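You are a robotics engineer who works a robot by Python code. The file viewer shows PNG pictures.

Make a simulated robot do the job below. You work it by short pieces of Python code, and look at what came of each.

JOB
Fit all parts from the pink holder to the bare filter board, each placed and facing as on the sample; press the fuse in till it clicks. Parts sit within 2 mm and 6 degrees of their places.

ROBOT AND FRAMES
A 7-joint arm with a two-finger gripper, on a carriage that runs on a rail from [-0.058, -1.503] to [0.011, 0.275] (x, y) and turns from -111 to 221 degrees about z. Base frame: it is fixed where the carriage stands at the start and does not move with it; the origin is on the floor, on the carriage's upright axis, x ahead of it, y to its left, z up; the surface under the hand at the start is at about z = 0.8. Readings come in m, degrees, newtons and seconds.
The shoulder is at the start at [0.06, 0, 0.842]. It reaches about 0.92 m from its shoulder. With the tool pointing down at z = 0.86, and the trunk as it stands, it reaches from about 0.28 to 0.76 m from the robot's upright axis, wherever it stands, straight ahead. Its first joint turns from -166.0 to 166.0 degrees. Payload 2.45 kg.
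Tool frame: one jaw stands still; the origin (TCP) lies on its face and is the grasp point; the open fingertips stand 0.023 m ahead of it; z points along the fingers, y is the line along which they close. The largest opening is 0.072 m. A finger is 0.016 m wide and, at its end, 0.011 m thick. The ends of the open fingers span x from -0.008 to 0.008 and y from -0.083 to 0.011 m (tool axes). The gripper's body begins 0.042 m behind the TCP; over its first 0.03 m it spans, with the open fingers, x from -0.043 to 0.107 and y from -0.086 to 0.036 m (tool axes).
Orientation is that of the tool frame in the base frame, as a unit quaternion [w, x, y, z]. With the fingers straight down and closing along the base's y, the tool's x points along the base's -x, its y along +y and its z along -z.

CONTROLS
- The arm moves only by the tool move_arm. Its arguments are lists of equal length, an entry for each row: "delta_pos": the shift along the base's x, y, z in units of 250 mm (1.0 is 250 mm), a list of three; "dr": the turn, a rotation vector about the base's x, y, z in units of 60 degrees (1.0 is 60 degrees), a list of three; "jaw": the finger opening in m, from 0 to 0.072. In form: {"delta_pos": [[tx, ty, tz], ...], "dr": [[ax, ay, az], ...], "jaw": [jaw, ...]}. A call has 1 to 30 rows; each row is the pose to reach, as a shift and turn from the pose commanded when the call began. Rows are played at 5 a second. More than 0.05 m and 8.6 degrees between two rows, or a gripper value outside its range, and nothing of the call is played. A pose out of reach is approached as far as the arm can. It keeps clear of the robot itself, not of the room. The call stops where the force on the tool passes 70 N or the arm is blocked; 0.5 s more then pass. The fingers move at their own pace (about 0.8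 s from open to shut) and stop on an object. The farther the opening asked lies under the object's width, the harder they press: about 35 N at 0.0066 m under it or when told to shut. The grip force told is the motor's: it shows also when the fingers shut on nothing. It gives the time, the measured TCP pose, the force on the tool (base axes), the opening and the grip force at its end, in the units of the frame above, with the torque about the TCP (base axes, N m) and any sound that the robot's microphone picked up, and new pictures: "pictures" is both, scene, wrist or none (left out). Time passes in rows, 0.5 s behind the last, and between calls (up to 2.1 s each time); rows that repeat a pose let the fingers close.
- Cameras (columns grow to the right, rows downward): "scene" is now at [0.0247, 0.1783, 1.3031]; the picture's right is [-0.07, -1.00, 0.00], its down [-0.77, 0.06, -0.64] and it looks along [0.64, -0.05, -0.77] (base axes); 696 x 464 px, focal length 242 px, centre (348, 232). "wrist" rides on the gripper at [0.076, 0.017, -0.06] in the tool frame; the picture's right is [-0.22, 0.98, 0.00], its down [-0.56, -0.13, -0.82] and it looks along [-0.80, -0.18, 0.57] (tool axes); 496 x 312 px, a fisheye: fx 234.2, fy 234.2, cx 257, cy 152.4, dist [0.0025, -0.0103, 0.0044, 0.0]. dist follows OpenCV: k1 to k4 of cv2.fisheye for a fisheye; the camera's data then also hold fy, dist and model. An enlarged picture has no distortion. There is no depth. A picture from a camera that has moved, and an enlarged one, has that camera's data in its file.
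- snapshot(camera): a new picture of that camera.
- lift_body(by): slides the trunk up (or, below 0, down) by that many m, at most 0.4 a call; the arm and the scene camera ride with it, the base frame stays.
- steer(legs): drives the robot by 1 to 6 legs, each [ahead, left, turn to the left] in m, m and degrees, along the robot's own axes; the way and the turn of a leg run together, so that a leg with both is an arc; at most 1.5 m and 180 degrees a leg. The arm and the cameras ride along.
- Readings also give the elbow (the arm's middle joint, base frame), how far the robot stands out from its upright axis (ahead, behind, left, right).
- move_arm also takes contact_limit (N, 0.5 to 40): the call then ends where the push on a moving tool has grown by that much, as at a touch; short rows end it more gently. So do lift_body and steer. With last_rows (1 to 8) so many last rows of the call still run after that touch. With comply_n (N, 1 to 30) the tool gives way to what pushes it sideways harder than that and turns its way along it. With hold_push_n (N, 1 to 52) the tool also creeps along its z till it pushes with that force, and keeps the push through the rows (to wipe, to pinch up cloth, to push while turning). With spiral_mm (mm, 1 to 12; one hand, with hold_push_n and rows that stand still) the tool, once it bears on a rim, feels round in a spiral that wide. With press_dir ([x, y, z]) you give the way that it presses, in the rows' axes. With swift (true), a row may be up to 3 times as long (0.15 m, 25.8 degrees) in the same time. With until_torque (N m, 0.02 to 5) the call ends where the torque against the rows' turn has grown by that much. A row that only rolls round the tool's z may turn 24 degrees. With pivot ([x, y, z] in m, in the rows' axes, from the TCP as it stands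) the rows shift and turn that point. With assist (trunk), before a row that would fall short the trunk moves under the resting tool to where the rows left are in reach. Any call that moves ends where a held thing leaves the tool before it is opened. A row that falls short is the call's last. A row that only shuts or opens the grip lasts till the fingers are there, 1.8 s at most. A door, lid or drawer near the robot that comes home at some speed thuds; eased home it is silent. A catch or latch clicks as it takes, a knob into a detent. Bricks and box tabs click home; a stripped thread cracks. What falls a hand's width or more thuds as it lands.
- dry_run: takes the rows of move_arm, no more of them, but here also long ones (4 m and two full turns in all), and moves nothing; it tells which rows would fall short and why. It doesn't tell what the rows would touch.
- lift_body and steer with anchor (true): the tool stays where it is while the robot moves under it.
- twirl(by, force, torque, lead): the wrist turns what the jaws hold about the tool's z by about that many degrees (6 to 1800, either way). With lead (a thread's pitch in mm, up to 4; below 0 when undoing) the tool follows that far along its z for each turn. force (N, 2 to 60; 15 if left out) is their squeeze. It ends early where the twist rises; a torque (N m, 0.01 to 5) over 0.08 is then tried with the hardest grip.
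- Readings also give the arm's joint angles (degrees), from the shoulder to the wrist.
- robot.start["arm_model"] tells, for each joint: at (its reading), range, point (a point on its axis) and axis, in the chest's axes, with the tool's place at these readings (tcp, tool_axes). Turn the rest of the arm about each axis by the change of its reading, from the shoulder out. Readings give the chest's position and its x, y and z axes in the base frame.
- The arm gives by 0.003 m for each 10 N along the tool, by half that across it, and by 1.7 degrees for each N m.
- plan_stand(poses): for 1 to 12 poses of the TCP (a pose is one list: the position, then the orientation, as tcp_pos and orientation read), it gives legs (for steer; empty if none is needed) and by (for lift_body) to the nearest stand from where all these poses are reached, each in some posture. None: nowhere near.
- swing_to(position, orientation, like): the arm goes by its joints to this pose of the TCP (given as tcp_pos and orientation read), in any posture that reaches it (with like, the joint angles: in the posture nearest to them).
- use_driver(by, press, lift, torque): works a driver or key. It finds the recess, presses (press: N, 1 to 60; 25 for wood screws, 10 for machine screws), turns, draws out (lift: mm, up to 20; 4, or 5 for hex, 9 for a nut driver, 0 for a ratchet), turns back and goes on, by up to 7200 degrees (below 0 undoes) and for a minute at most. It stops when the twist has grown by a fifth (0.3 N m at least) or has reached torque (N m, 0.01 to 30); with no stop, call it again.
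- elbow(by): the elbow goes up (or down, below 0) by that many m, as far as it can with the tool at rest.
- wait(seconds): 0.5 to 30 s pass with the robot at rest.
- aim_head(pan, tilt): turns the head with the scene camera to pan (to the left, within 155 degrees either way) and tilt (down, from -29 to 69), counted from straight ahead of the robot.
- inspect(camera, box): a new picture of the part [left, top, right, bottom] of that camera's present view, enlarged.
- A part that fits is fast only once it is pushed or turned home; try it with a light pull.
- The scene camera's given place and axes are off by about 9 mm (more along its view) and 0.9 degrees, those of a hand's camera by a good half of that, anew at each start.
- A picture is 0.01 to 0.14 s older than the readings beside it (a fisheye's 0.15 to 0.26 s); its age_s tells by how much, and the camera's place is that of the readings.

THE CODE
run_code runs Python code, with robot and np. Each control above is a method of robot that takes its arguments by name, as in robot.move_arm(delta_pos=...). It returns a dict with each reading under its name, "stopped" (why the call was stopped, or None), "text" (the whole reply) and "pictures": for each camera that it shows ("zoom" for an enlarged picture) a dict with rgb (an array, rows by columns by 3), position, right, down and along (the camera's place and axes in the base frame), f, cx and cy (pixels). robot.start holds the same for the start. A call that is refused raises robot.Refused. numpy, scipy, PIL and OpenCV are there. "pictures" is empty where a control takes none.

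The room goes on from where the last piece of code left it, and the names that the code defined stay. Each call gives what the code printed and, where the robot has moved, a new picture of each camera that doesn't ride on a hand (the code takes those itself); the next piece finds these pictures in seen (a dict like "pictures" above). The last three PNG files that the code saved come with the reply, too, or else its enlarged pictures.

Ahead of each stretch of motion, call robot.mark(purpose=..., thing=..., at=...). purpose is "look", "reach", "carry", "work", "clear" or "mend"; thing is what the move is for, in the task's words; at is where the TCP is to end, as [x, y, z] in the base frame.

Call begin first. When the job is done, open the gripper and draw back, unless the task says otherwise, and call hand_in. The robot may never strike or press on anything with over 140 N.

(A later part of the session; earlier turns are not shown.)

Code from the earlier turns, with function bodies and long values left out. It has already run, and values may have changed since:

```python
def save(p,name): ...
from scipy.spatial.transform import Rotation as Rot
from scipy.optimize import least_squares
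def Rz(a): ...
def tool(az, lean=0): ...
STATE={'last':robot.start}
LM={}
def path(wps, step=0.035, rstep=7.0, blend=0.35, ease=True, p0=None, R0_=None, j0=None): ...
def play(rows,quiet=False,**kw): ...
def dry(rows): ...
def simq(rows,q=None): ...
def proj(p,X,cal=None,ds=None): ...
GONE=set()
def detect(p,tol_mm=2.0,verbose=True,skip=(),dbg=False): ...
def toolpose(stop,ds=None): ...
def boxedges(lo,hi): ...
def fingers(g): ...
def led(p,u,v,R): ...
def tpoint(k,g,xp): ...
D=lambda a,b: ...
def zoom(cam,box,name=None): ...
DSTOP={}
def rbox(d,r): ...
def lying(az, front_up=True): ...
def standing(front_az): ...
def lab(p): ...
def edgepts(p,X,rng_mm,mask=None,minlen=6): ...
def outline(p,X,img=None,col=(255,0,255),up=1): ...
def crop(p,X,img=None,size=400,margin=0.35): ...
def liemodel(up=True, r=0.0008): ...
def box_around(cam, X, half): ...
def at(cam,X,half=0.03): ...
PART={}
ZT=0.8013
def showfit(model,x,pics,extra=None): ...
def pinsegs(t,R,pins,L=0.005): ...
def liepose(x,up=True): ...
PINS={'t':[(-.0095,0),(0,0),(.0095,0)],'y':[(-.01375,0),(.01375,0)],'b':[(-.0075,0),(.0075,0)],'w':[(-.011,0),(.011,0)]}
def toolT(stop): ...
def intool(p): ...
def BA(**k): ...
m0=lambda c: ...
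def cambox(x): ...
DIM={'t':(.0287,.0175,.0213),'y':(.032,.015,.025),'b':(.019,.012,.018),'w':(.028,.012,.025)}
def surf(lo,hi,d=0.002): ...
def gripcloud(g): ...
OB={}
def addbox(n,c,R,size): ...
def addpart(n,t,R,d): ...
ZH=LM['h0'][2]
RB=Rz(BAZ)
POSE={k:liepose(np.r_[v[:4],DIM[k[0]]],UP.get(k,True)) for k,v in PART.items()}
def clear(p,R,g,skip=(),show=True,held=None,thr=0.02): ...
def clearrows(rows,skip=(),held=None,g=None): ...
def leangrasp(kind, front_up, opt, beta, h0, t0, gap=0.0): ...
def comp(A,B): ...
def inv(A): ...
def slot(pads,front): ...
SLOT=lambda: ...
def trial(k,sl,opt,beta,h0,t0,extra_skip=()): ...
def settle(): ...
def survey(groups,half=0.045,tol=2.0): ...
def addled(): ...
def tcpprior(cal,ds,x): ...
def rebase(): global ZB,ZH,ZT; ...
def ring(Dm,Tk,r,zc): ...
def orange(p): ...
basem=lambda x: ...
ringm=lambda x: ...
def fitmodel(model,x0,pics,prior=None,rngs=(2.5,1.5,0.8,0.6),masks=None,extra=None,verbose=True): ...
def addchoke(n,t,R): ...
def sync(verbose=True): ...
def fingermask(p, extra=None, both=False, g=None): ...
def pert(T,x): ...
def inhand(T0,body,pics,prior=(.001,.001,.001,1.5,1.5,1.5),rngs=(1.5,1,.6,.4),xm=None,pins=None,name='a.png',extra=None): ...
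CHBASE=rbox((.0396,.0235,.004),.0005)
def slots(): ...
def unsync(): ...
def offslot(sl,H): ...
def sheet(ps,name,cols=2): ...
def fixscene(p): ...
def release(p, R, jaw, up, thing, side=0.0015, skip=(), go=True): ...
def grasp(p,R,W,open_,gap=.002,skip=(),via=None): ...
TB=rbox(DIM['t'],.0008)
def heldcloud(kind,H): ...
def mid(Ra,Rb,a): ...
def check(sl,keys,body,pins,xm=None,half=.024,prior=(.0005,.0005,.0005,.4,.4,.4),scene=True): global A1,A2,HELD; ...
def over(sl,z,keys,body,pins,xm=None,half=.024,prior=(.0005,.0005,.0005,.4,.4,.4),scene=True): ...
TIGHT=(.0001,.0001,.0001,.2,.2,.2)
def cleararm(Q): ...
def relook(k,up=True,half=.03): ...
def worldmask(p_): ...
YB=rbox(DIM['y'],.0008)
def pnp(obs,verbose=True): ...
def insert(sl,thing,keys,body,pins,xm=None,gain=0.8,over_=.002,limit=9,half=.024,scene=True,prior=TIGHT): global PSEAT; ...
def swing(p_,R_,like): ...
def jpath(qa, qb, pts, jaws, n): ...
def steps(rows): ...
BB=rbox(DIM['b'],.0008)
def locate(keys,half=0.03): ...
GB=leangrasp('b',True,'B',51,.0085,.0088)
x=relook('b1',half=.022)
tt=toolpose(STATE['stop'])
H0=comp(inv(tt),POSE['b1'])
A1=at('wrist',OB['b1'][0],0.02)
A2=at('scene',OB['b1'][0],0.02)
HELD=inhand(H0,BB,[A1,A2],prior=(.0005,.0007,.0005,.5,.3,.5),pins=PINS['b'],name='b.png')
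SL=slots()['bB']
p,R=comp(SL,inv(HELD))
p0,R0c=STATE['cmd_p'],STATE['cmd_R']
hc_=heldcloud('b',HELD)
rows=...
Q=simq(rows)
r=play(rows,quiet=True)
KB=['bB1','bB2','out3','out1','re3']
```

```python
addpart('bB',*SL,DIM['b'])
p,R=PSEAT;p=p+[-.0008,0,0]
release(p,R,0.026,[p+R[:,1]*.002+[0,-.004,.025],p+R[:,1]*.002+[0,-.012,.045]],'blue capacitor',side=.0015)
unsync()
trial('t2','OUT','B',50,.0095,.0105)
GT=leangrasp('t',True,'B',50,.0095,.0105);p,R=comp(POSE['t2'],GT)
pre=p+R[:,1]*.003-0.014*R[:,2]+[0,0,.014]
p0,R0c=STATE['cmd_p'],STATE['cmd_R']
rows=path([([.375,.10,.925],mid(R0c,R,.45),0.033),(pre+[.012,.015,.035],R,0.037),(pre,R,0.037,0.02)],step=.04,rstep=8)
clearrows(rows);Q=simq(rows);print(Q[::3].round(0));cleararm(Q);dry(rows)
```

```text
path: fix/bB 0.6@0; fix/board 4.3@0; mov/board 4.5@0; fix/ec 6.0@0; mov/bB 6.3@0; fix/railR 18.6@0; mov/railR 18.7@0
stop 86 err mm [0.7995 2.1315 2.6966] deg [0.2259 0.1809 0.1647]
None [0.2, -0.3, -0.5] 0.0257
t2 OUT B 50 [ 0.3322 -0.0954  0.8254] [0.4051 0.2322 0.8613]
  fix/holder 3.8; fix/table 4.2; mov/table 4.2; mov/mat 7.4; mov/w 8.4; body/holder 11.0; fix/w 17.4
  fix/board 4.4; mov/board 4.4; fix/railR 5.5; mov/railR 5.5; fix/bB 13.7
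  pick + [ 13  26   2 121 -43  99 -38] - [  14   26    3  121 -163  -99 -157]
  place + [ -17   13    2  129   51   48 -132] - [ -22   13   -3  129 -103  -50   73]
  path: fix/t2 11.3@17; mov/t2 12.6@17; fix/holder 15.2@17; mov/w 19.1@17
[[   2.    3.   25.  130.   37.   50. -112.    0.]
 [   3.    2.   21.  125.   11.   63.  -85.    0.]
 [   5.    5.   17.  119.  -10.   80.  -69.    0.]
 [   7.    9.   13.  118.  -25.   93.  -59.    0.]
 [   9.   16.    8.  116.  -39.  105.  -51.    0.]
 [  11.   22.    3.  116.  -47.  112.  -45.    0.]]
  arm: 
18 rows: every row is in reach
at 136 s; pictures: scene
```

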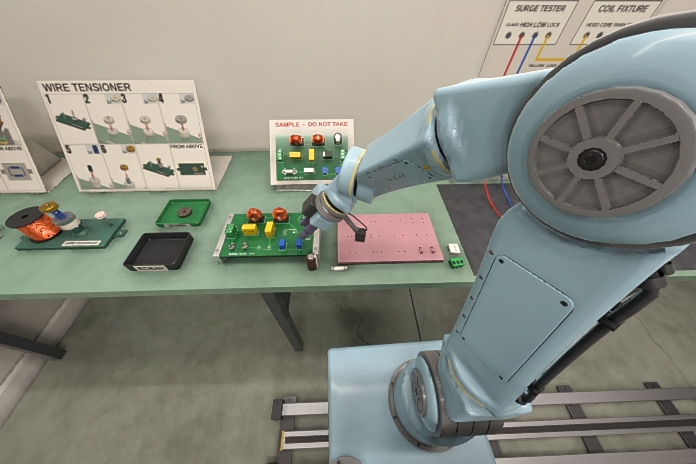

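```python
addbox('cradle',[.355,-.035,ZH+.005],RB,[.022,.04,.01]);clearrows(rows)
robot.mark(purpose='reach',thing='terminal block',at=p.round(4).tolist())
r=play(rows,quiet=True);print(r['stopped'],r['contact_force'],r['joint angles']);settle()
ps=locate(['h27','h28','h21','h20'],.03)
x=relook('t2',half=.026)
save(zoom('scene',[208,195,328,275]),'b.png')
```

```text
path: fix/t2 11.3@17; mov/t2 12.6@17; fix/holder 15.2@17; mov/w 19.1@17
stop 87 err mm [-0.1013  2.0507  1.1926] deg [ 0.3326 -0.0354 -0.0379]
None [0.2, 0.1, -0.4] [11.5, 23.9, 1.0, 118.3, -44.9, 105.2, -42.5]
pnp ['h19', 'h20', 'h26', 'h27', 'h28'] shift mm [-1.2  -0.1   0.04] deg [ 0.03  0.03 -0.02] res 0.32
fit [ 0.3063 -0.1121  4.7192  0.8005  0.0286  0.0169  0.0218] sd [0.     0.0001 0.2265 0.0001 0.0001 0.0001 0.0001] n [79] inl 0.82
moved [-0.049  -0.0967 -0.0953]
at 140 s; pictures: scene, a.png, b.png
```

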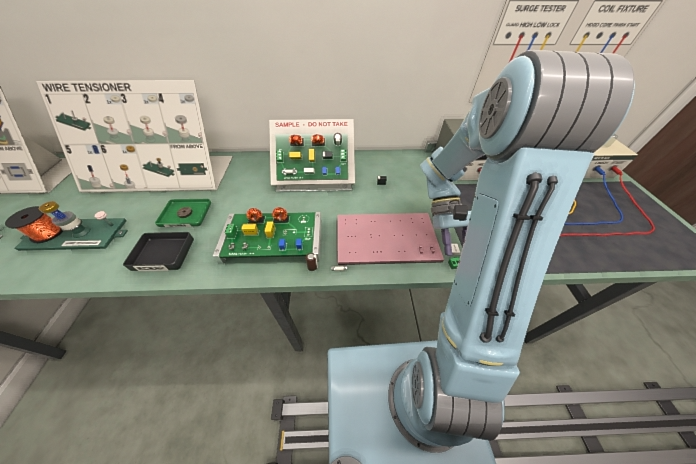

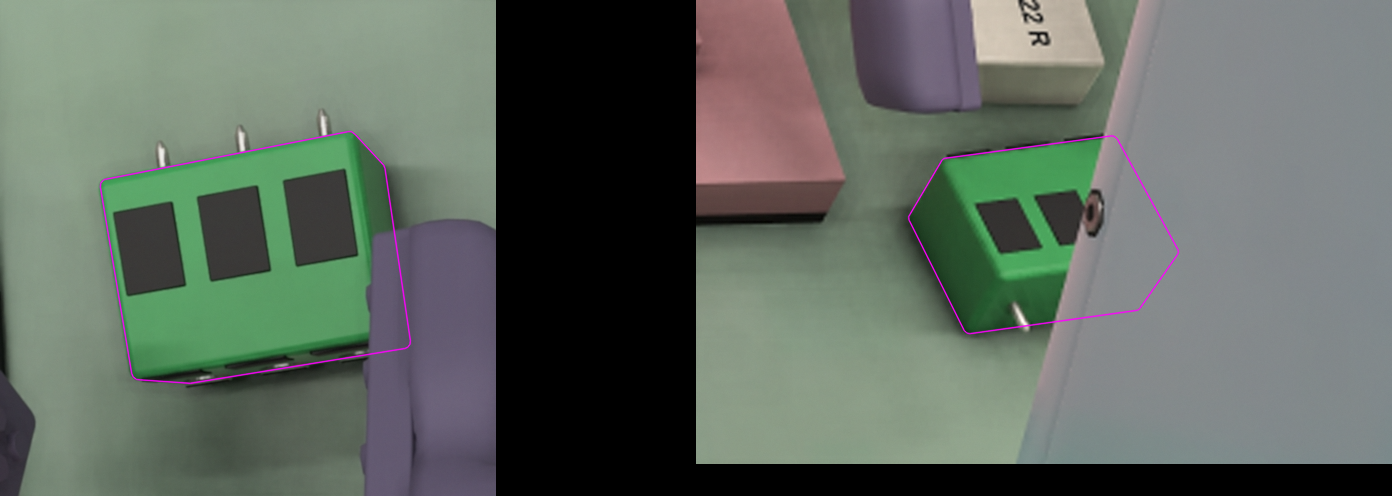

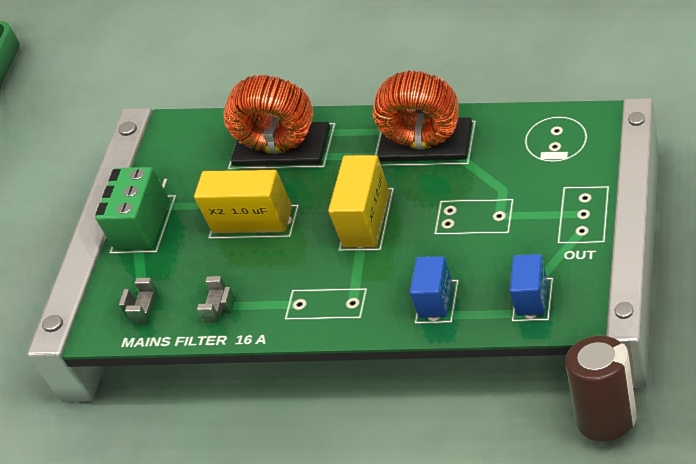

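```python
def scenefix(ps):
    # this stop's scene camera from the free pads
    key=('scene',STATE['stop']);DSTOP.pop(key,None);ob=[o for q in ps for o in detect(q,1.2,False)]
    def res(x):return np.concatenate([x[:3]/np.radians(.05),x[3:]/.0005]+[(proj(o[0],LM[o[1]],None,{key:x})-o[2:4])/0.4 for o in ob])
    s=least_squares(res,np.zeros(6),x_scale=1e-3,loss='soft_l1');DSTOP[key]=s.x;print('scene fix n',len(ob),s.x[3:]*1000,np.degrees(s.x[:3]))
def verify(items,name='a.png',extra={}):
    ims=[]
    for k,body in items:
        sl=slots()[k];q=at('scene',sl[0]+[0,0,.01],.028);pics=[q]+extra.get(k,[])
        m=lambda x:body@pert(sl,x)[1].T+pert(sl,x)[0]
        x=fitmodel(m,np.zeros(6),pics,prior=[.001,.001,.0001 if len(pics)==1 else .001,.3,.3,2],rngs=(1.5,1,.6),verbose=False,masks=[orange(p_) for p_ in pics] if k[:2]=='ch' else None)
        print(k,'mm',(x[:3]*1000).round(2),'deg',x[3:].round(2));ims.append(outline(q,m(np.zeros(6)))[:,116:580])
    sheet(ims,name,4)
scenefix([zoom('scene',[208,195,328,275])])
verify([('IN',TB),('yA',YB),('yB',YB),('bA',BB),('bB',BB),('chL',CHBASE),('chR',CHBASE)])
```

```text
scene fix n 10 [-0.0362 -0.0155 -0.0141] [-0.0026  0.0036 -0.0005]
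IN mm [-1.35 -0.29 -0.01] deg [-0.1  -0.11  2.72]
yA mm [0.65 0.62 0.  ] deg [-0.02 -0.08 -0.5 ]
yB mm [-0.49 -0.2  -0.01] deg [-0.01  0.01 -1.38]
bA mm [0.64 0.45 0.01] deg [-0.04  0.01  0.06]
bB mm [0.63 0.24 0.01] deg [-0.08  0.    1.24]
chL mm [-1.29 -0.17 -0.  ] deg [ 0.1  -0.08  0.03]
chR mm [ 0.04 -1.26  0.  ] deg [ 0.04 -0.02  0.07]
at 140 s; pictures: a.png
```

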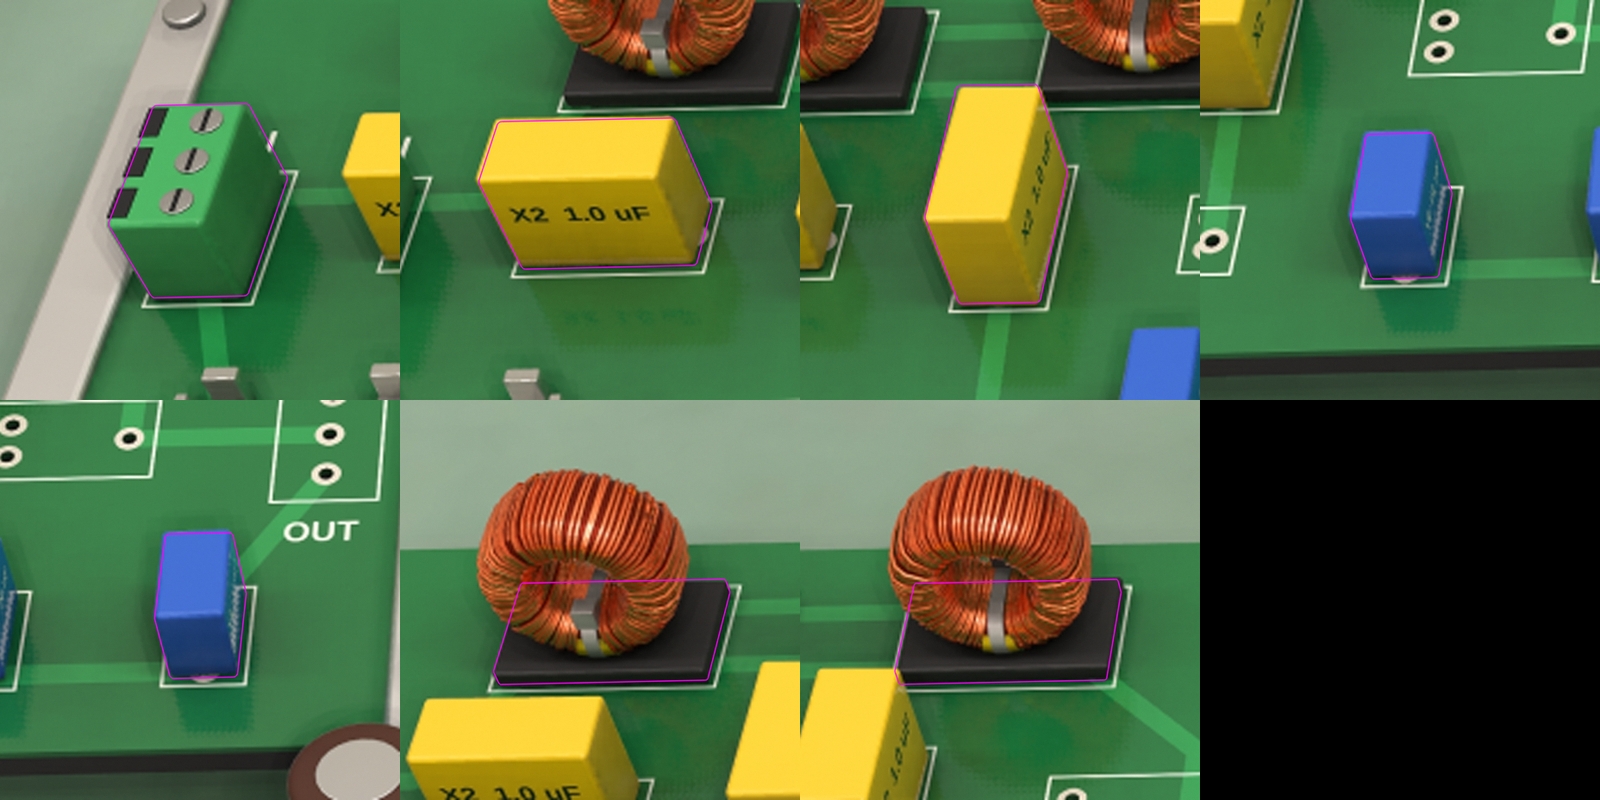

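```python
PART['t2']=x;POSE['t2']=liepose(np.r_[x[:3],ZT,DIM['t']]);sync();p,R=comp(POSE['t2'],GT);print((STATE['cmd_p']-p)@R*1000)
grasp(p,R,DIM['t'][0],0.036,gap=.002)
ps=locate(['h27','h28','h21','h20'],.03)
tt=toolpose(STATE['stop']);H0=comp(inv(tt),POSE['t2']);print(H0[0],inv(GT)[0]);H0[0][1]=-.0139
A1=at('wrist',OB['t2'][0],0.024);A2=at('scene',OB['t2'][0],0.024)
HELD=inhand(H0,TB,[A1],prior=(.0004,.0007,.0004,.5,.3,.5),pins=PINS['t'],name='c.png');print(HELD)
OB.pop('t2');unsync();SL=slots()['OUT']
p,R=comp(SL,inv(HELD));p0,R0c=STATE['cmd_p'],STATE['cmd_R'];hc_=heldcloud('t',HELD)
rows=path([(p0+[0,0,.03],R0c,None,.02),([.37,.04,.92],mid(R0c,R,.4)),(p+[0,-.02,.05],mid(R0c,R,.93)),(p+[0,0,.010],R,None,.02)],step=0.04,rstep=8)
clearrows(rows,held=hc_,g=.0285);Q=simq(rows);print(Q[::3].round(0));cleararm(Q);dry(rows);o_=clear(p,R,.036)
```

```text
true-cmd mm [-0.4   0.73  1.31] deg [ 0.29 -0.13 -0.08] total [-0.2 -0.1  0.9]
[ 11.8994   3.9145 -23.5769]
  path: fix/t2 0.4@4; fix/holder 2.0@3; mov/table 4.2@4; fix/table 4.2@4; mov/t2 6.0@1; mov/mat 7.5@4; mov/w 8.5@3; body/holder 11.0@4; fix/w 17.7@4; body/cradle 18.6@4
stop 89 err mm [ 0.0963  1.3816 -1.9439] deg [0.0108 0.2074 0.2028]
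None [-0.21, 0.25, 0.24] 0.0276 34.5
pnp ['h18', 'h19', 'h20', 'h27', 'h28'] shift mm [ 0.64 -1.28 -0.54] deg [ 0.02  0.02 -0.11] res 0.27
[ 0.006  -0.0151  0.0304] [ 0.0048 -0.0143  0.0314]
fit [ 0.      0.0001 -0.0001  0.1329 -0.0767 -0.0275] sd [0.0002 0.0001 0.0002 0.3702 0.2222 0.3456] n [77] inl 0.92
(array([ 0.006 , -0.0138,  0.0303]), array([[-0.    , -0.7696, -0.6386],
       [-1.    , -0.0009,  0.0011],
       [-0.0015,  0.6386, -0.7696]]))
  path: held/board 5.0@18; fix/holder 5.1@0; held/table 5.5@0; fix/table 8.1@0; mov/table 8.3@0; held/railR 8.5@18; mov/w 11.4@0; mov/mat 13.4@0; mov/railR 13.4@18; fix/railR 13.4@18
[[  12.   25.    0.  121.  -44.  101.  -40.    0.]
 [  10.   17.    5.  120.  -39.  101.  -49.    0.]
 [   8.   10.   11.  118.  -28.   95.  -59.    0.]
 [   7.    6.   16.  119.  -13.   82.  -68.    0.]
 [   5.    5.   20.  121.    6.   66.  -82.    0.]
 [   5.    8.   25.  123.   28.   53. -106.    0.]
 [   6.   13.   29.  128.   44.   43. -122.    0.]]
  arm: 
19 rows: every row is in reach
  mov/board 4.3; fix/board 4.4; fix/railR 6.8; mov/railR 6.8; fix/bB 13.3
at 142 s; pictures: scene, c.png
```

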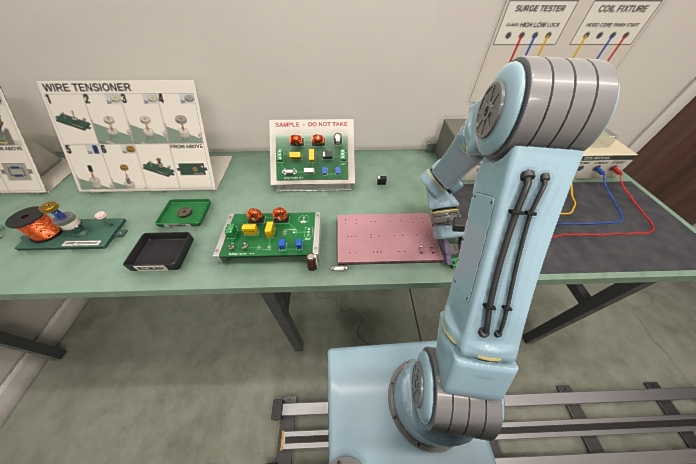

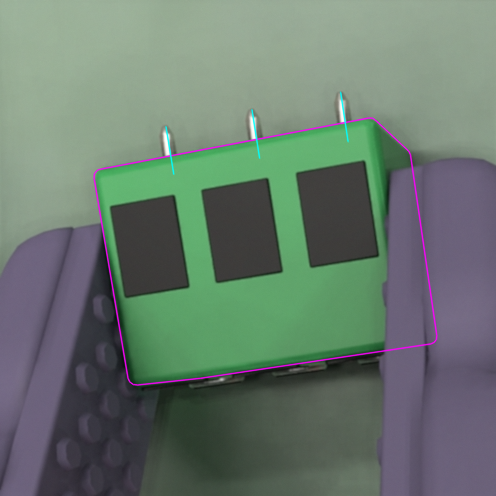

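```python
robot.mark(purpose='carry',thing='terminal block',at=p.round(4).tolist())
r=play(rows,quiet=True);print(r['stopped'],r['contact_force'],r['grip_width'],r['grasp_force'],r['joint angles']);settle()
KT=['out2','ec2','re3','ec1']
check(SL,KT,TB,PINS['t'],half=.026,prior=(.0003,.0003,.0003,.3,.3,.3),scene=True);print(HELD[0])
```

```text
stop 91 err mm [ 1.21    2.9046 -0.0754] deg [-0.1437  0.2926  0.2033]
None [0.1, -0.6, -0.1] 0.0276 35.5 [5.3, 13.6, 28.4, 126.9, 43.2, 43.2, -121.2]
pnp ['ec1', 'ec2', 'out1', 'out2', 'out3'] shift mm [-1.35  0.8   0.39] deg [ 0.02 -0.05  0.02] res 0.3
fit [-0.      0.     -0.0001 -0.0793 -0.1513 -0.0285] sd [0.0001 0.0001 0.0001 0.2036 0.2181 0.185 ] n [77, 29] inl 0.83
part - place mm [ 0.61  1.93 10.26] deg [-0.1   0.35  0.23]
[ 0.006  -0.0138  0.0302]
at 147 s; pictures: scene, c.png
```

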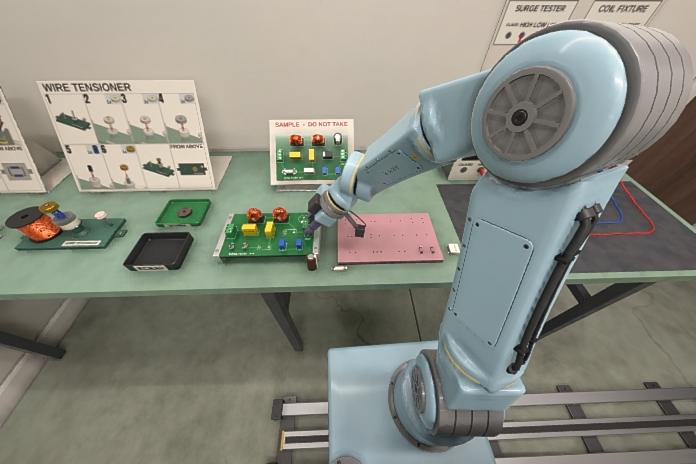

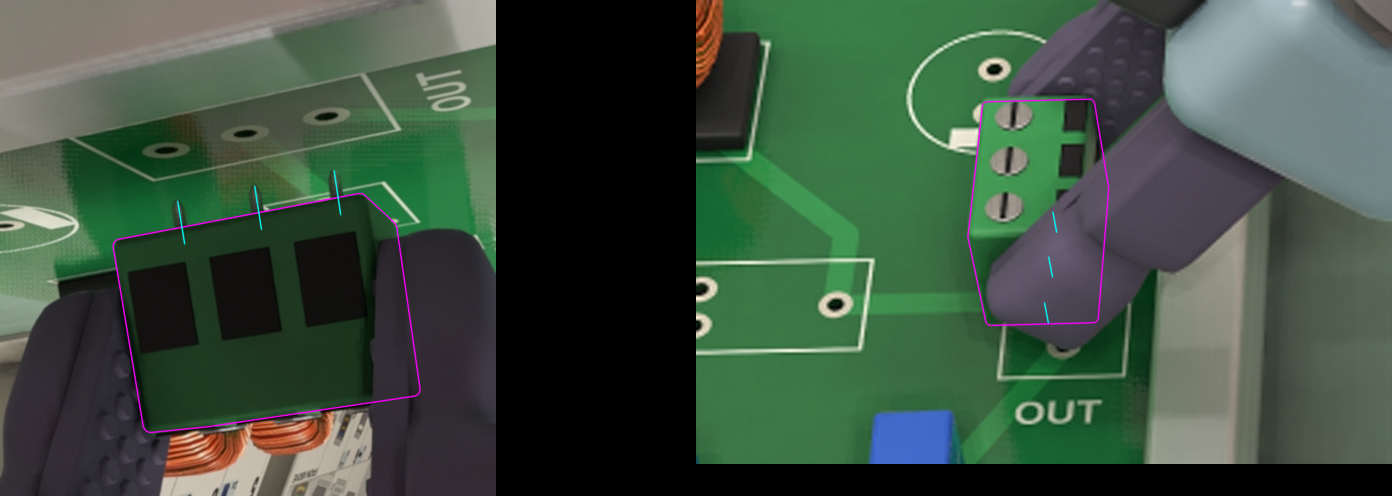

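```python
def over(sl,z,keys,body,pins,xm=None,half=.024,prior=TIGHT,scene=True,gain=0.75):
    sync();p,R=comp(sl,inv(HELD));e=(STATE['cmd_p']-p)*[1,1,0]
    r=play(path([(p+(1-gain)*e+[0,0,z],R,None,.003)]),quiet=True);print(r['stopped'],r['contact_force']);settle()
    check(sl,keys,body,pins,xm,half,prior,scene)
over(SL,.0068,KT,TB,PINS['t'],None,.026)
```

```text
true-cmd mm [0.8  2.03 0.33] deg [-0.25  0.31  0.16] total [ 1.   1.2 -0.1]
stop 93 err mm [-1.0634 -0.6853  0.2679] deg [-0.0246 -0.0019  0.2432]
None [0.0, -0.8, 0.2]
pnp ['ec1', 'ec2', 'out1', 'out2', 'out3'] shift mm [ 0.61 -0.2   0.41] deg [-0.    0.02 -0.02] res 0.31
fit [-0.0001  0.      0.      0.0359  0.0195 -0.0351] sd [0.     0.0001 0.     0.1612 0.1513 0.1544] n [75, 30] inl 0.86
part - place mm [-0.52 -0.06  7.03] deg [-0.14 -0.17  0.28]
at 148 s; pictures: scene, c.png
```

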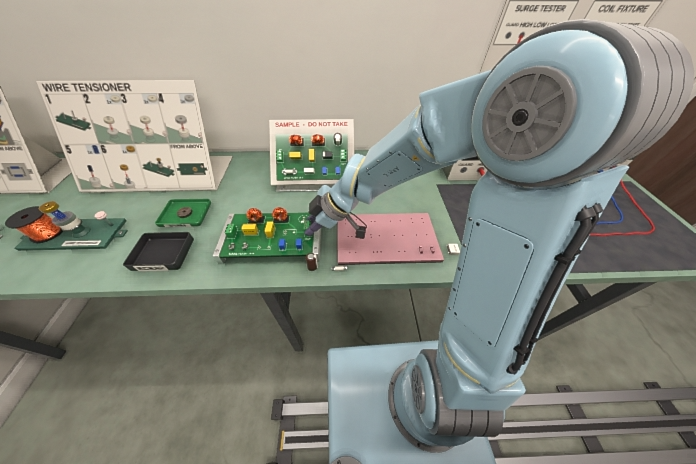

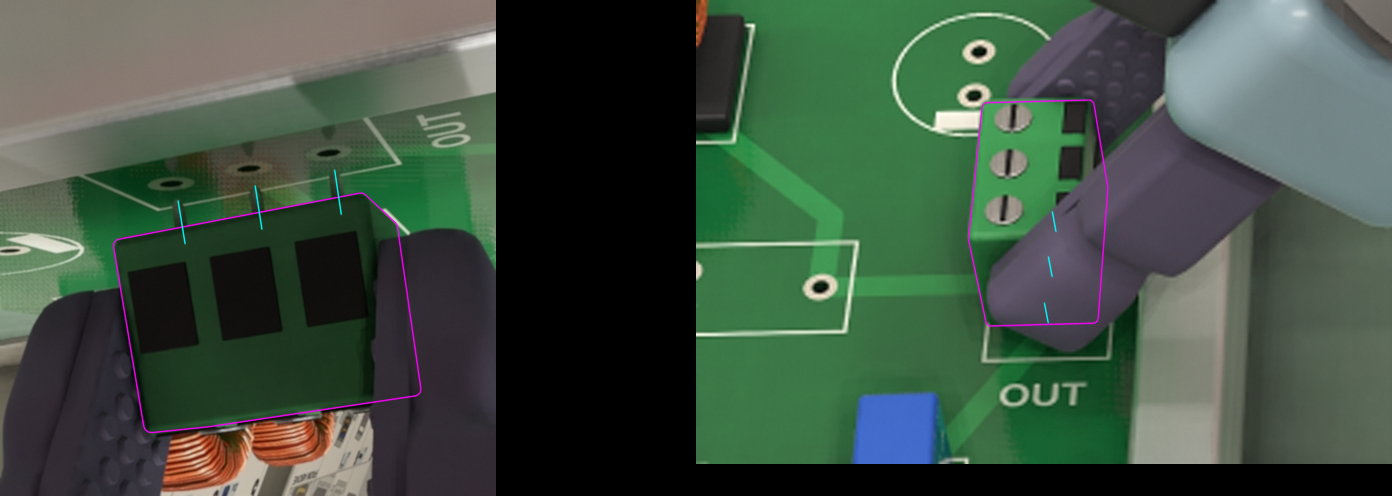

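```python
insert(SL,'terminal block',['ec1','ec2','re3'],TB,PINS['t'],half=.026,scene=True,over_=.0018,gain=.5)
addpart('OUT',*SL,DIM['t'])
for b_ in(50,):trial('w','w','B',b_,.011,.0088)
```

```text
true-cmd mm [-0.7  -0.64  0.22] deg [-0.12 -0.12  0.28] total [0.3 0.6 0.1]
stop 95 err mm [-0.5231 -0.4755  1.2771] deg [ 0.6416 -0.2872 -0.0915]
None [0.7, 0.6, 6.6] [0.06, -0.02, 0.01] 0.0276 []
pnp ['ec1', 'ec2'] shift mm [-0.32  0.44  0.32] deg [ 0.01 -0.    0.  ] res 0.36
fit [-0.      0.     -0.0001 -0.0494 -0.033   0.0315] sd [0.     0.0001 0.     0.1612 0.1578 0.1526] n [75, 28] inl 0.84
part - place mm [-0.5  -0.75  0.36] deg [ 0.61 -0.3  -0.18]
w w B 50 [ 0.3724 -0.1388  0.8236] [0.3613 0.3687 0.8628]
  fix/table 2.3; mov/table 2.3; fix/mat 16.0; mov/mat 17.6; body/mat 19.2
  fix/board 5.9; mov/board 5.9; mov/bA 10.2; fix/clipR 11.5
  pick + [ 43  25   0 124  15  86   1] - [  42   25   -2  124 -115  -86 -129]
  place + [-65  19  -1 118 -73  49 100] - [-66  19  -3 118 133 -48 -55]
at 150 s; pictures: scene, c.png
```

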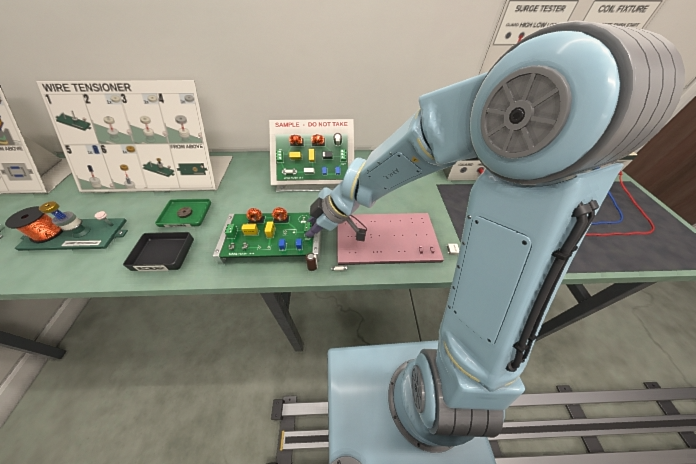

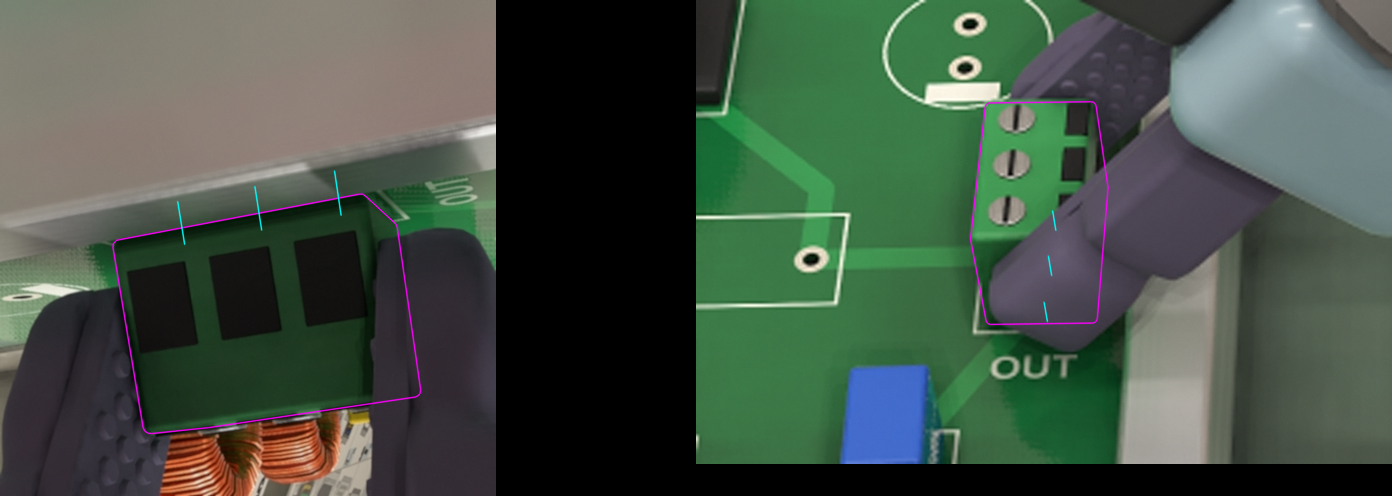

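```python
p,R=PSEAT
release(p,R,0.036,[p+R[:,1]*.003+[0,-.008,.025],p+R[:,1]*.003+[0,-.02,.045]],'terminal block',side=.002)
unsync()
GW=leangrasp('w',True,'B',50,.011,.0088);p,R=comp(POSE['w'],GW)
pre=p+R[:,1]*.003-0.016*R[:,2]+[0,0,.012]
p0,R0c=STATE['cmd_p'],STATE['cmd_R']
cands=[R0c@Rz(s_*90) for s_ in(1,-1)];Rm=min(cands,key=lambda M:M[0,0]);print(Rm)
rows=path([([.40,.04,.925],Rm,0.036),(pre+[.004,.008,.035],R,0.036),(pre,R,0.036,0.02)],step=.04,rstep=8.2)
steps(rows);clearrows(rows);Q=simq(rows);print(Q[::3].round(0));cleararm(Q);dry(rows)
```

```text
path: fix/OUT 0.7@0; mov/board 4.8@0; fix/board 4.9@0; mov/OUT 6.3@1; mov/railR 6.7@0; fix/railR 6.8@0; fix/bB 11.8@0
stop 96 err mm [-2.1254 -0.2917 -0.7267] deg [ 0.6699 -0.2604 -0.1694]
None [1.4, -0.6, 0.0] 0.0356
[[-0.9989  0.0344  0.0311]
 [ 0.0463  0.7661  0.6411]
 [-0.0018  0.6418 -0.7669]]
max step mm 18.56871085815568 deg 7.900907053626512
  path: fix/w 13.9@25; mov/w 14.9@25
[[  10.    7.   26.  127.   38.   53. -118.    0.]
 [  13.    5.   21.  128.   35.   60. -102.    0.]
 [  16.    4.   17.  128.   30.   67.  -84.    0.]
 [  20.    4.   12.  127.   25.   73.  -67.    0.]
 [  23.    6.    8.  126.   20.   80.  -51.    0.]
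 [  27.    9.    3.  125.   17.   86.  -37.    0.]
 [  30.   13.   -3.  123.   13.   91.  -23.    0.]
 [  33.   17.   -8.  121.   11.   97.   -8.    0.]
 [  35.   22.  -11.  120.   12.   96.   -3.    0.]]
  arm: 
26 rows: would fall short: row 24, 25, 26 (row 24: joint 7 at its end (1 is at the shoulder); short by 0.002 m and 77.0 degrees; another posture of the arm reaches the last pose; with assist the robot looks for a place from which the rows are in reach)
at 151 s; pictures: scene
```

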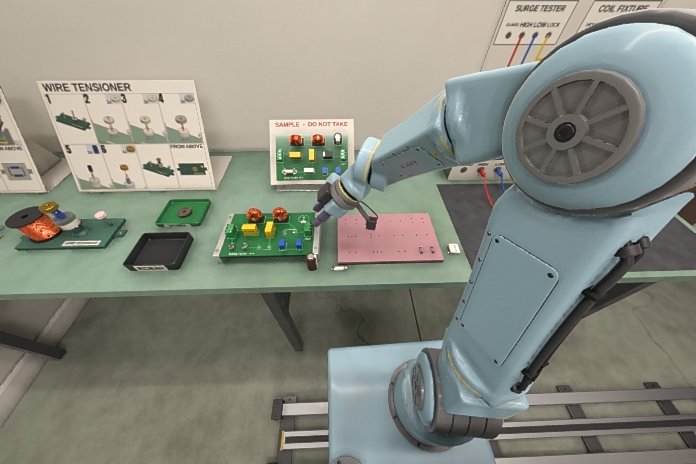

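```python
def torows(rows):
    p0,R0c=STATE['cmd_p'],STATE['cmd_R'];dr=[];prev=np.zeros(3)
    for r_ in rows:
        v=Rot.from_matrix(r_[1]@R0c.T).as_rotvec();n_=np.linalg.norm(v)
        if n_>1e-6:
            w=v*(1-2*np.pi/n_)
            if np.linalg.norm(w-prev)<np.linalg.norm(v-prev):v=w
        prev=v;dr.append((np.degrees(v)/60).tolist())
    return dict(delta_pos=[((r_[0]-p0)/0.25).tolist() for r_ in rows],dr=dr,jaw=[min(0.072,max(0.,r_[2])) for r_ in rows])
d=dry(rows)
if 'every row is in reach' in d['text']:
    robot.mark(purpose='reach',thing='white resistor',at=p.round(4).tolist())
    r=play(rows,quiet=True);print(r['stopped'],r['contact_force'],r['joint angles']);settle()
    ps=locate(['h27','h28','h21','h20'],.035)
    x=relook('w',half=.026)
```

```text
26 rows: every row is in reach
stop 97 err mm [-0.4124 -1.9314  0.9229] deg [ 0.1768 -0.2753 -0.0151]
None [-0.4, -0.6, 1.0] [34.4, 23.5, -12.2, 120.5, 12.2, 95.2, -4.1]
pnp ['h21'] shift mm [ 0.69 -0.47 -0.77] deg [-0.01 -0.02 -0.02] res 0.07
fit [  0.3613  -0.1088 -95.5763   0.8      0.0279   0.0124   0.0237] sd [0.0001 0.0001 0.2375 0.0001 0.0001 0.0001 0.0001] n [84] inl 0.96
moved [-0.0736  0.1314  0.1681]
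at 157 s; pictures: scene, a.png
```

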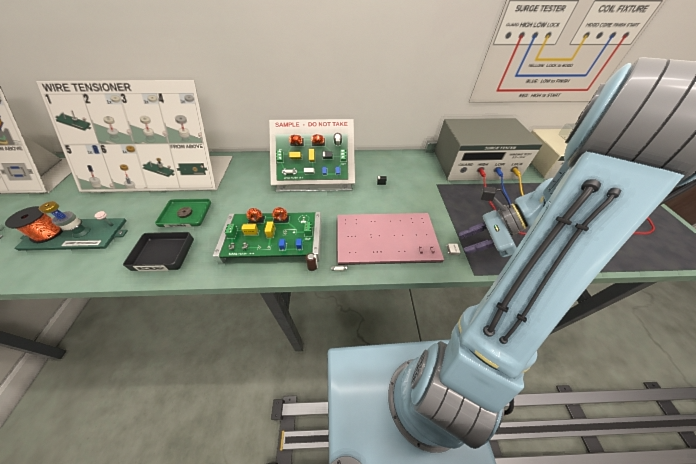

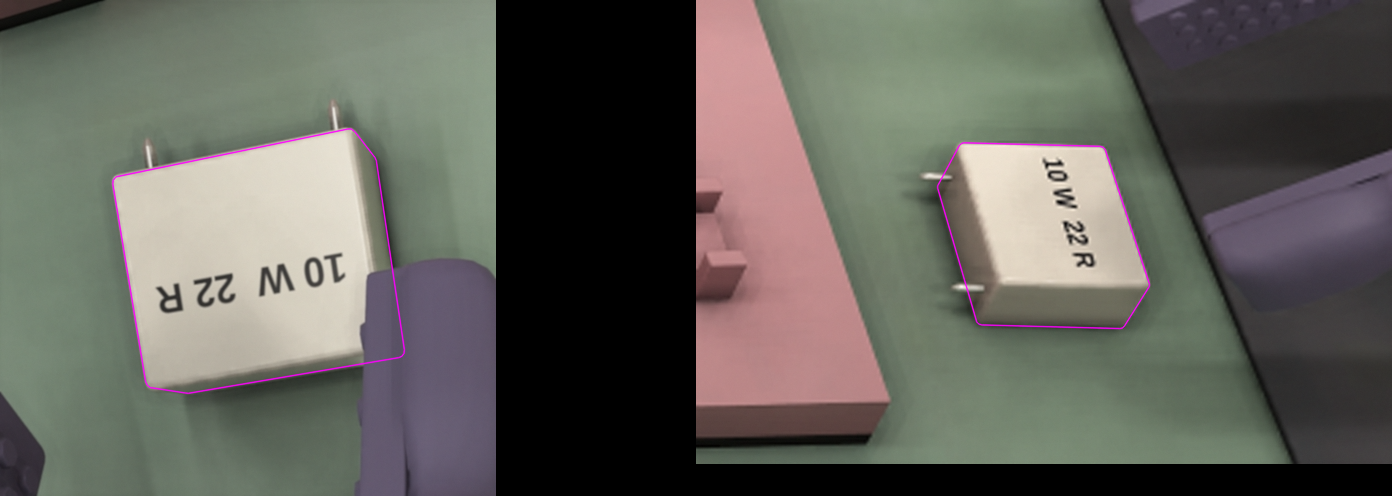

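```python
DIM['w']=(.0279,.0122,.0238);PART['w']=x;POSE['w']=liepose(np.r_[x[:3],ZT,DIM['w']]);GW=leangrasp('w',True,'B',50,.011,.0088)
sync();p,R=comp(POSE['w'],GW);print((STATE['cmd_p']-p)@R*1000)
grasp(p,R,DIM['w'][0],0.036,gap=.0025)
ps=locate(['h21','h20'],.035)
WB=rbox(DIM['w'],.0008)
tt=toolpose(STATE['stop']);H0=comp(inv(tt),POSE['w']);print(H0[0],inv(GW)[0]);H0[0][1]=-.0135
A1=at('wrist',OB['w'][0],0.024);A2=at('scene',OB['w'][0],0.024)
HELD=inhand(H0,WB,[A1,A2],prior=(.0007,.0007,.0007,.5,.3,.5),pins=PINS['w'],name='c.png');print(HELD)
OB.pop('w');unsync();SL=slots()['w']
p,R=comp(SL,inv(HELD));p0,R0c=STATE['cmd_p'],STATE['cmd_R'];hc_=heldcloud('w',HELD)
rows=path([(p0+[0,0,.03],R0c,None,.02),([.41,.06,.92],tool(125,-15)),([.39,.27,.93],tool(165,15)),(p+[-.005,-.005,.045],mid(R0c,R,.96)),(p+[0,0,.010],R,None,.02)],step=0.042,rstep=8)
clearrows(rows,held=hc_,g=.0275);Q=simq(rows);print(Q[::2].round(0));cleararm(Q);dry(rows);o_=clear(p,R,.035)
```

```text
true-cmd mm [-0.12 -1.93  1.44] deg [ 0.22 -0.18 -0.21] total [ 0.1 -2.7  1. ]
[  8.824    3.0326 -26.1573]
  path: fix/w 0.4@4; mov/table 2.5@4; fix/table 2.5@4; mov/w 6.4@2; fix/mat 16.2@3; mov/mat 17.7@4; body/mat 19.3@4
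stop 99 err mm [-1.9659  0.8579  0.5561] deg [-0.0967  0.0374  0.1367]
None [0.1, -0.01, -0.05] 0.0269 34.9
pnp ['h21'] shift mm [-0.48 -1.78 -0.07] deg [-0.03  0.01 -0.01] res 0.1
[ 0.0058 -0.013   0.0323] [ 0.005  -0.014   0.0332]
fit [ 0.0003  0.0002  0.0001 -0.0646 -0.0848 -0.1208] sd [0.0001 0.0001 0.0001 0.2746 0.2406 0.317 ] n [73, 55] inl 0.89
(array([ 0.0061, -0.0133,  0.0324]), array([[-0.0027, -0.7651, -0.6439],
       [-1.    ,  0.0041, -0.0008],
       [ 0.0033,  0.6439, -0.7651]]))
  path: held/table 4.8@0; held/board 5.0@20; fix/table 6.2@0; mov/table 6.3@0; mov/bA 13.5@20; fix/clipR 13.5@20; fix/board 15.9@20; mov/board 16.0@20; held/holder 19.1@0; held/mat 19.7@0
[[ 33.  24. -12. 123.  15.  91.  -4.   0.]
 [ 28.  18. -11. 123.  12.  90.   1.   0.]
 [ 18.  12.  -8. 123.   9.  82.  10.   0.]
 [  8.   8.  -3. 121.   2.  78.  20.   0.]
 [ -1.   6.   3. 117.  -8.  76.  30.   0.]
 [ -9.   5.   9. 117. -13.  69.  38.   0.]
 [-18.   6.  14. 116. -22.  64.  47.   0.]
 [-26.   9.  19. 113. -34.  63.  55.   0.]
 [-37.  11.  20. 114. -52.  57.  75.   0.]
 [-47.  16.  19. 116. -73.  57.  95.   0.]
 [-49.  19.  18. 118. -79.  56. 100.   0.]]
  arm: 
21 rows: every row is in reach
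  fix/board 5.9; mov/board 6.0; mov/bA 6.4; fix/clipR 12.1
at 160 s; pictures: scene, c.png
```

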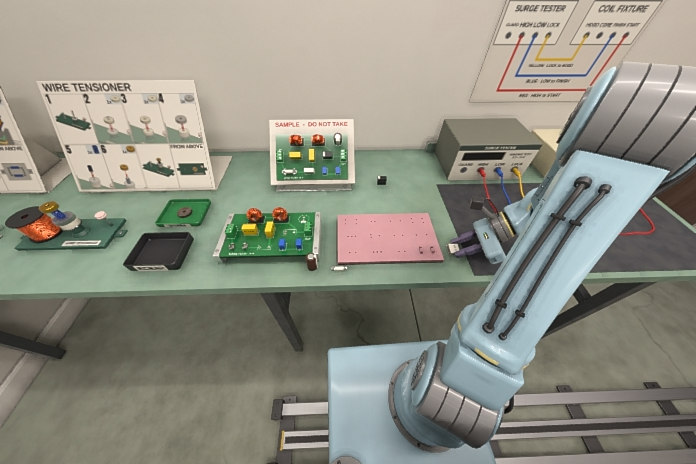

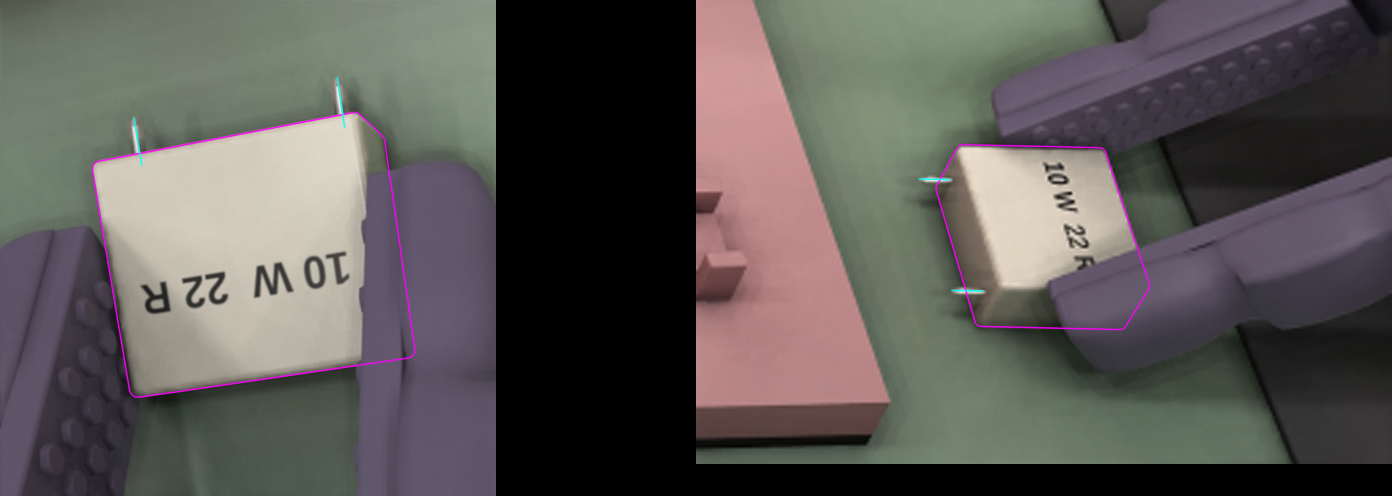

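```python
for k in LM:
    if k[:2] in('ch','in','yA','yB','bA','bB','ou'):GONE.add(k)
robot.mark(purpose='carry',thing='white resistor',at=p.round(4).tolist())
r=play(rows,quiet=True);print(r['stopped'],r['contact_force'],r['grip_width'],r['grasp_force'],r['joint angles']);settle()
KW=['w1','w2','re2','re3']
check(SL,KW,WB,PINS['w'],half=.026,prior=(.0002,.0002,.0002,.2,.2,.2),scene=True);print(HELD[0])
```

```text
stop 101 err mm [-1.0271  0.7407  2.1101] deg [0.1076 0.0914 0.2604]
None [-0.1, 0.1, -0.5] 0.0269 34.8 [-49.2, 18.7, 17.6, 117.5, -79.0, 56.0, 99.4]
pnp ['re1', 're2', 'w1', 'w2'] shift mm [0.27 0.42 0.88] deg [0.01 0.03 0.01] res 0.19
fit [ 0.      0.0001 -0.      0.0323 -0.0634 -0.0328] sd [0.0001 0.0001 0.0001 0.1774 0.1797 0.1735] n [72, 0] inl 0.89
part - place mm [-1.13  0.3  11.07] deg [0.13 0.07 0.13]
[ 0.0061 -0.0132  0.0324]
at 165 s; pictures: scene, c.png
```

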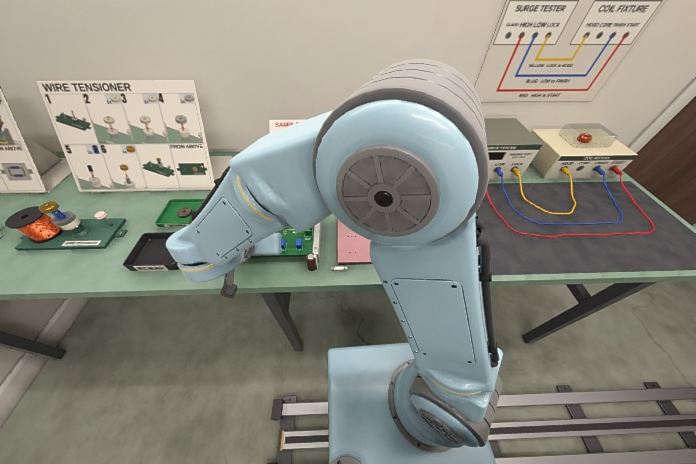

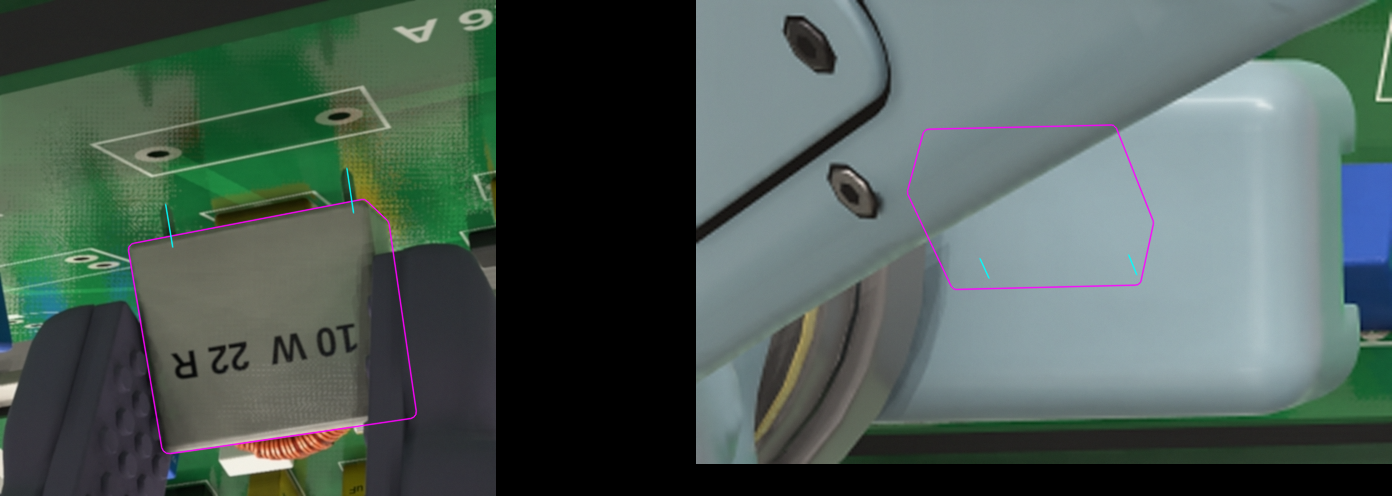

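```python
over(SL,.0068,KW,WB,PINS['w'],None,.026,scene=False,gain=.85)
```

```text
true-cmd mm [-1.07  0.09  1.15] deg [0.18 0.13 0.13] total [-0.9 -0.7  0.7]
stop 103 err mm [-1.6179 -0.1809  0.9855] deg [-0.0461  0.1399  0.2248]
None [0.0, 0.6, -0.5]
pnp ['re1', 're2', 'w1', 'w2'] shift mm [-0.3   0.77  1.3 ] deg [0.03 0.   0.06] res 0.4
fit [-0.      0.     -0.      0.0018 -0.0428 -0.0006] sd [0.0001 0.0001 0.0001 0.1747 0.1735 0.1717] n [72] inl 0.9
part - place mm [-1.27  0.36  7.28] deg [0.03 0.07 0.21]
at 166 s; pictures: scene, c.png
```

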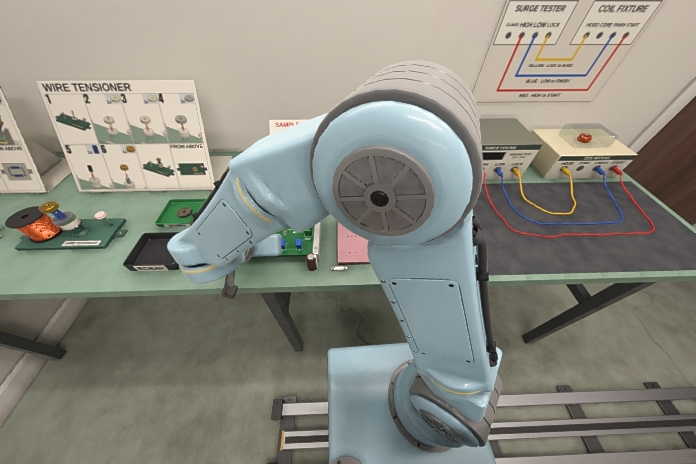

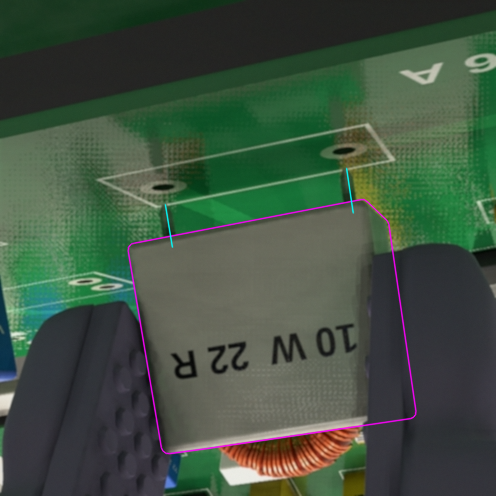

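```python
insert(SL,'white resistor',['re1','re2','re3'],WB,PINS['w'],half=.026,scene=False,over_=.0018,gain=.9,limit=7)
```

```text
true-cmd mm [-1.09  0.25  0.5 ] deg [0.03 0.11 0.21] total [-2.  -0.5  1.3]
stop 105 err mm [ 2.5142 -1.7755  6.2843] deg [ 0.0895 -0.2681  0.1558]
stopped in row 4: the force on the tool changed by as much as was asked; the commanded pose now lies on the row's line, as far along as the tool got [-0.8, -0.3, 0.8] [-0.05, -0.02, 0.0] 0.0269 []
pnp ['re1', 're2'] shift mm [ 0.38 -0.84  0.74] deg [-0.01 -0.02 -0.02] res 0.41
fit [-0.      0.     -0.      0.0184 -0.0595 -0.0135] sd [0.0001 0.0001 0.0001 0.1746 0.174  0.1718] n [72] inl 0.94
part - place mm [ 2.4  -1.11  5.02] deg [-0.05 -0.31 -0.02]
at 167 s; pictures: scene, c.png
```

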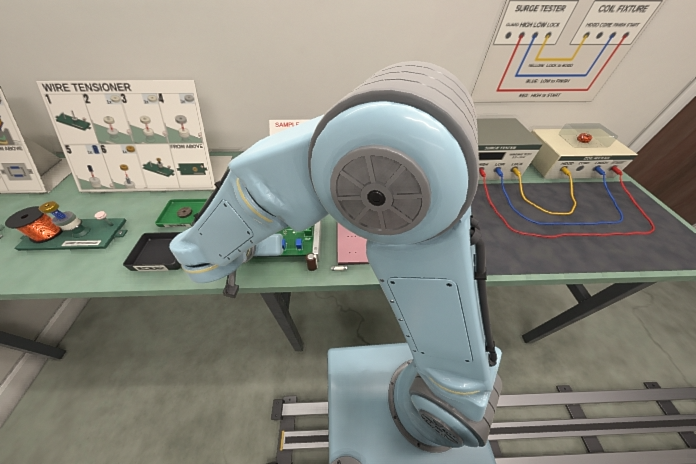

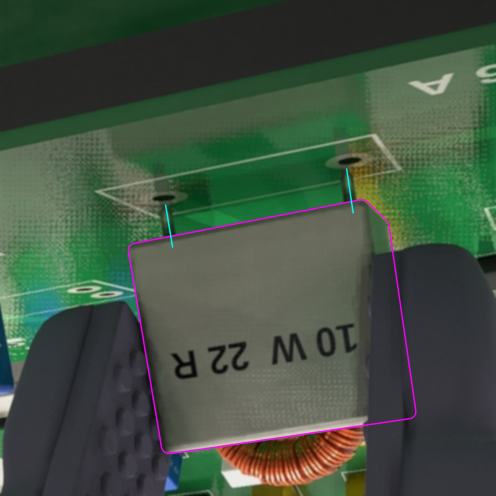

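```python
sync();p,R=comp(SL,inv(HELD));e=(STATE['cmd_p']-p);print(e*1000);c=STATE['cmd_p'].copy()
robot.mark(purpose='mend',thing='white resistor',at=p.round(4).tolist())
rows=[(c-e*[.35,.35,0]+[0,0,-.0002],R,STATE['jaw']),(c-e*[.65,.65,0]+[0,0,-.0008],R,STATE['jaw'])]
r=play(rows,quiet=True);r=settle();print(r['mean force'],r['tcp_pos'])
check(SL,KW,WB,PINS['w'],half=.026,prior=TIGHT,scene=False)
```

```text
true-cmd mm [-0.1   0.64  0.41] deg [-0.11  0.01 -0.18] total [-2.1  0.2  1.7]
[ 2.253  -1.0744  4.9256]
stop 106 err mm [-0.0338  0.9575  0.1874] deg [-0.1488 -0.2144  0.0753]
[1.45, -0.52, 5.69] [0.3619, 0.3688, 0.8681]
pnp ['re1', 're2'] shift mm [-0.14  0.16  0.38] deg [-0.   -0.01 -0.01] res 0.48
fit [ 0.      0.     -0.      0.007  -0.0533 -0.0035] sd [0.0001 0.0001 0.0001 0.1747 0.1737 0.1719] n [72] inl 0.92
part - place mm [-0.1   0.67  5.24] deg [-0.1  -0.29  0.07]
at 168 s; pictures: scene, c.png
```

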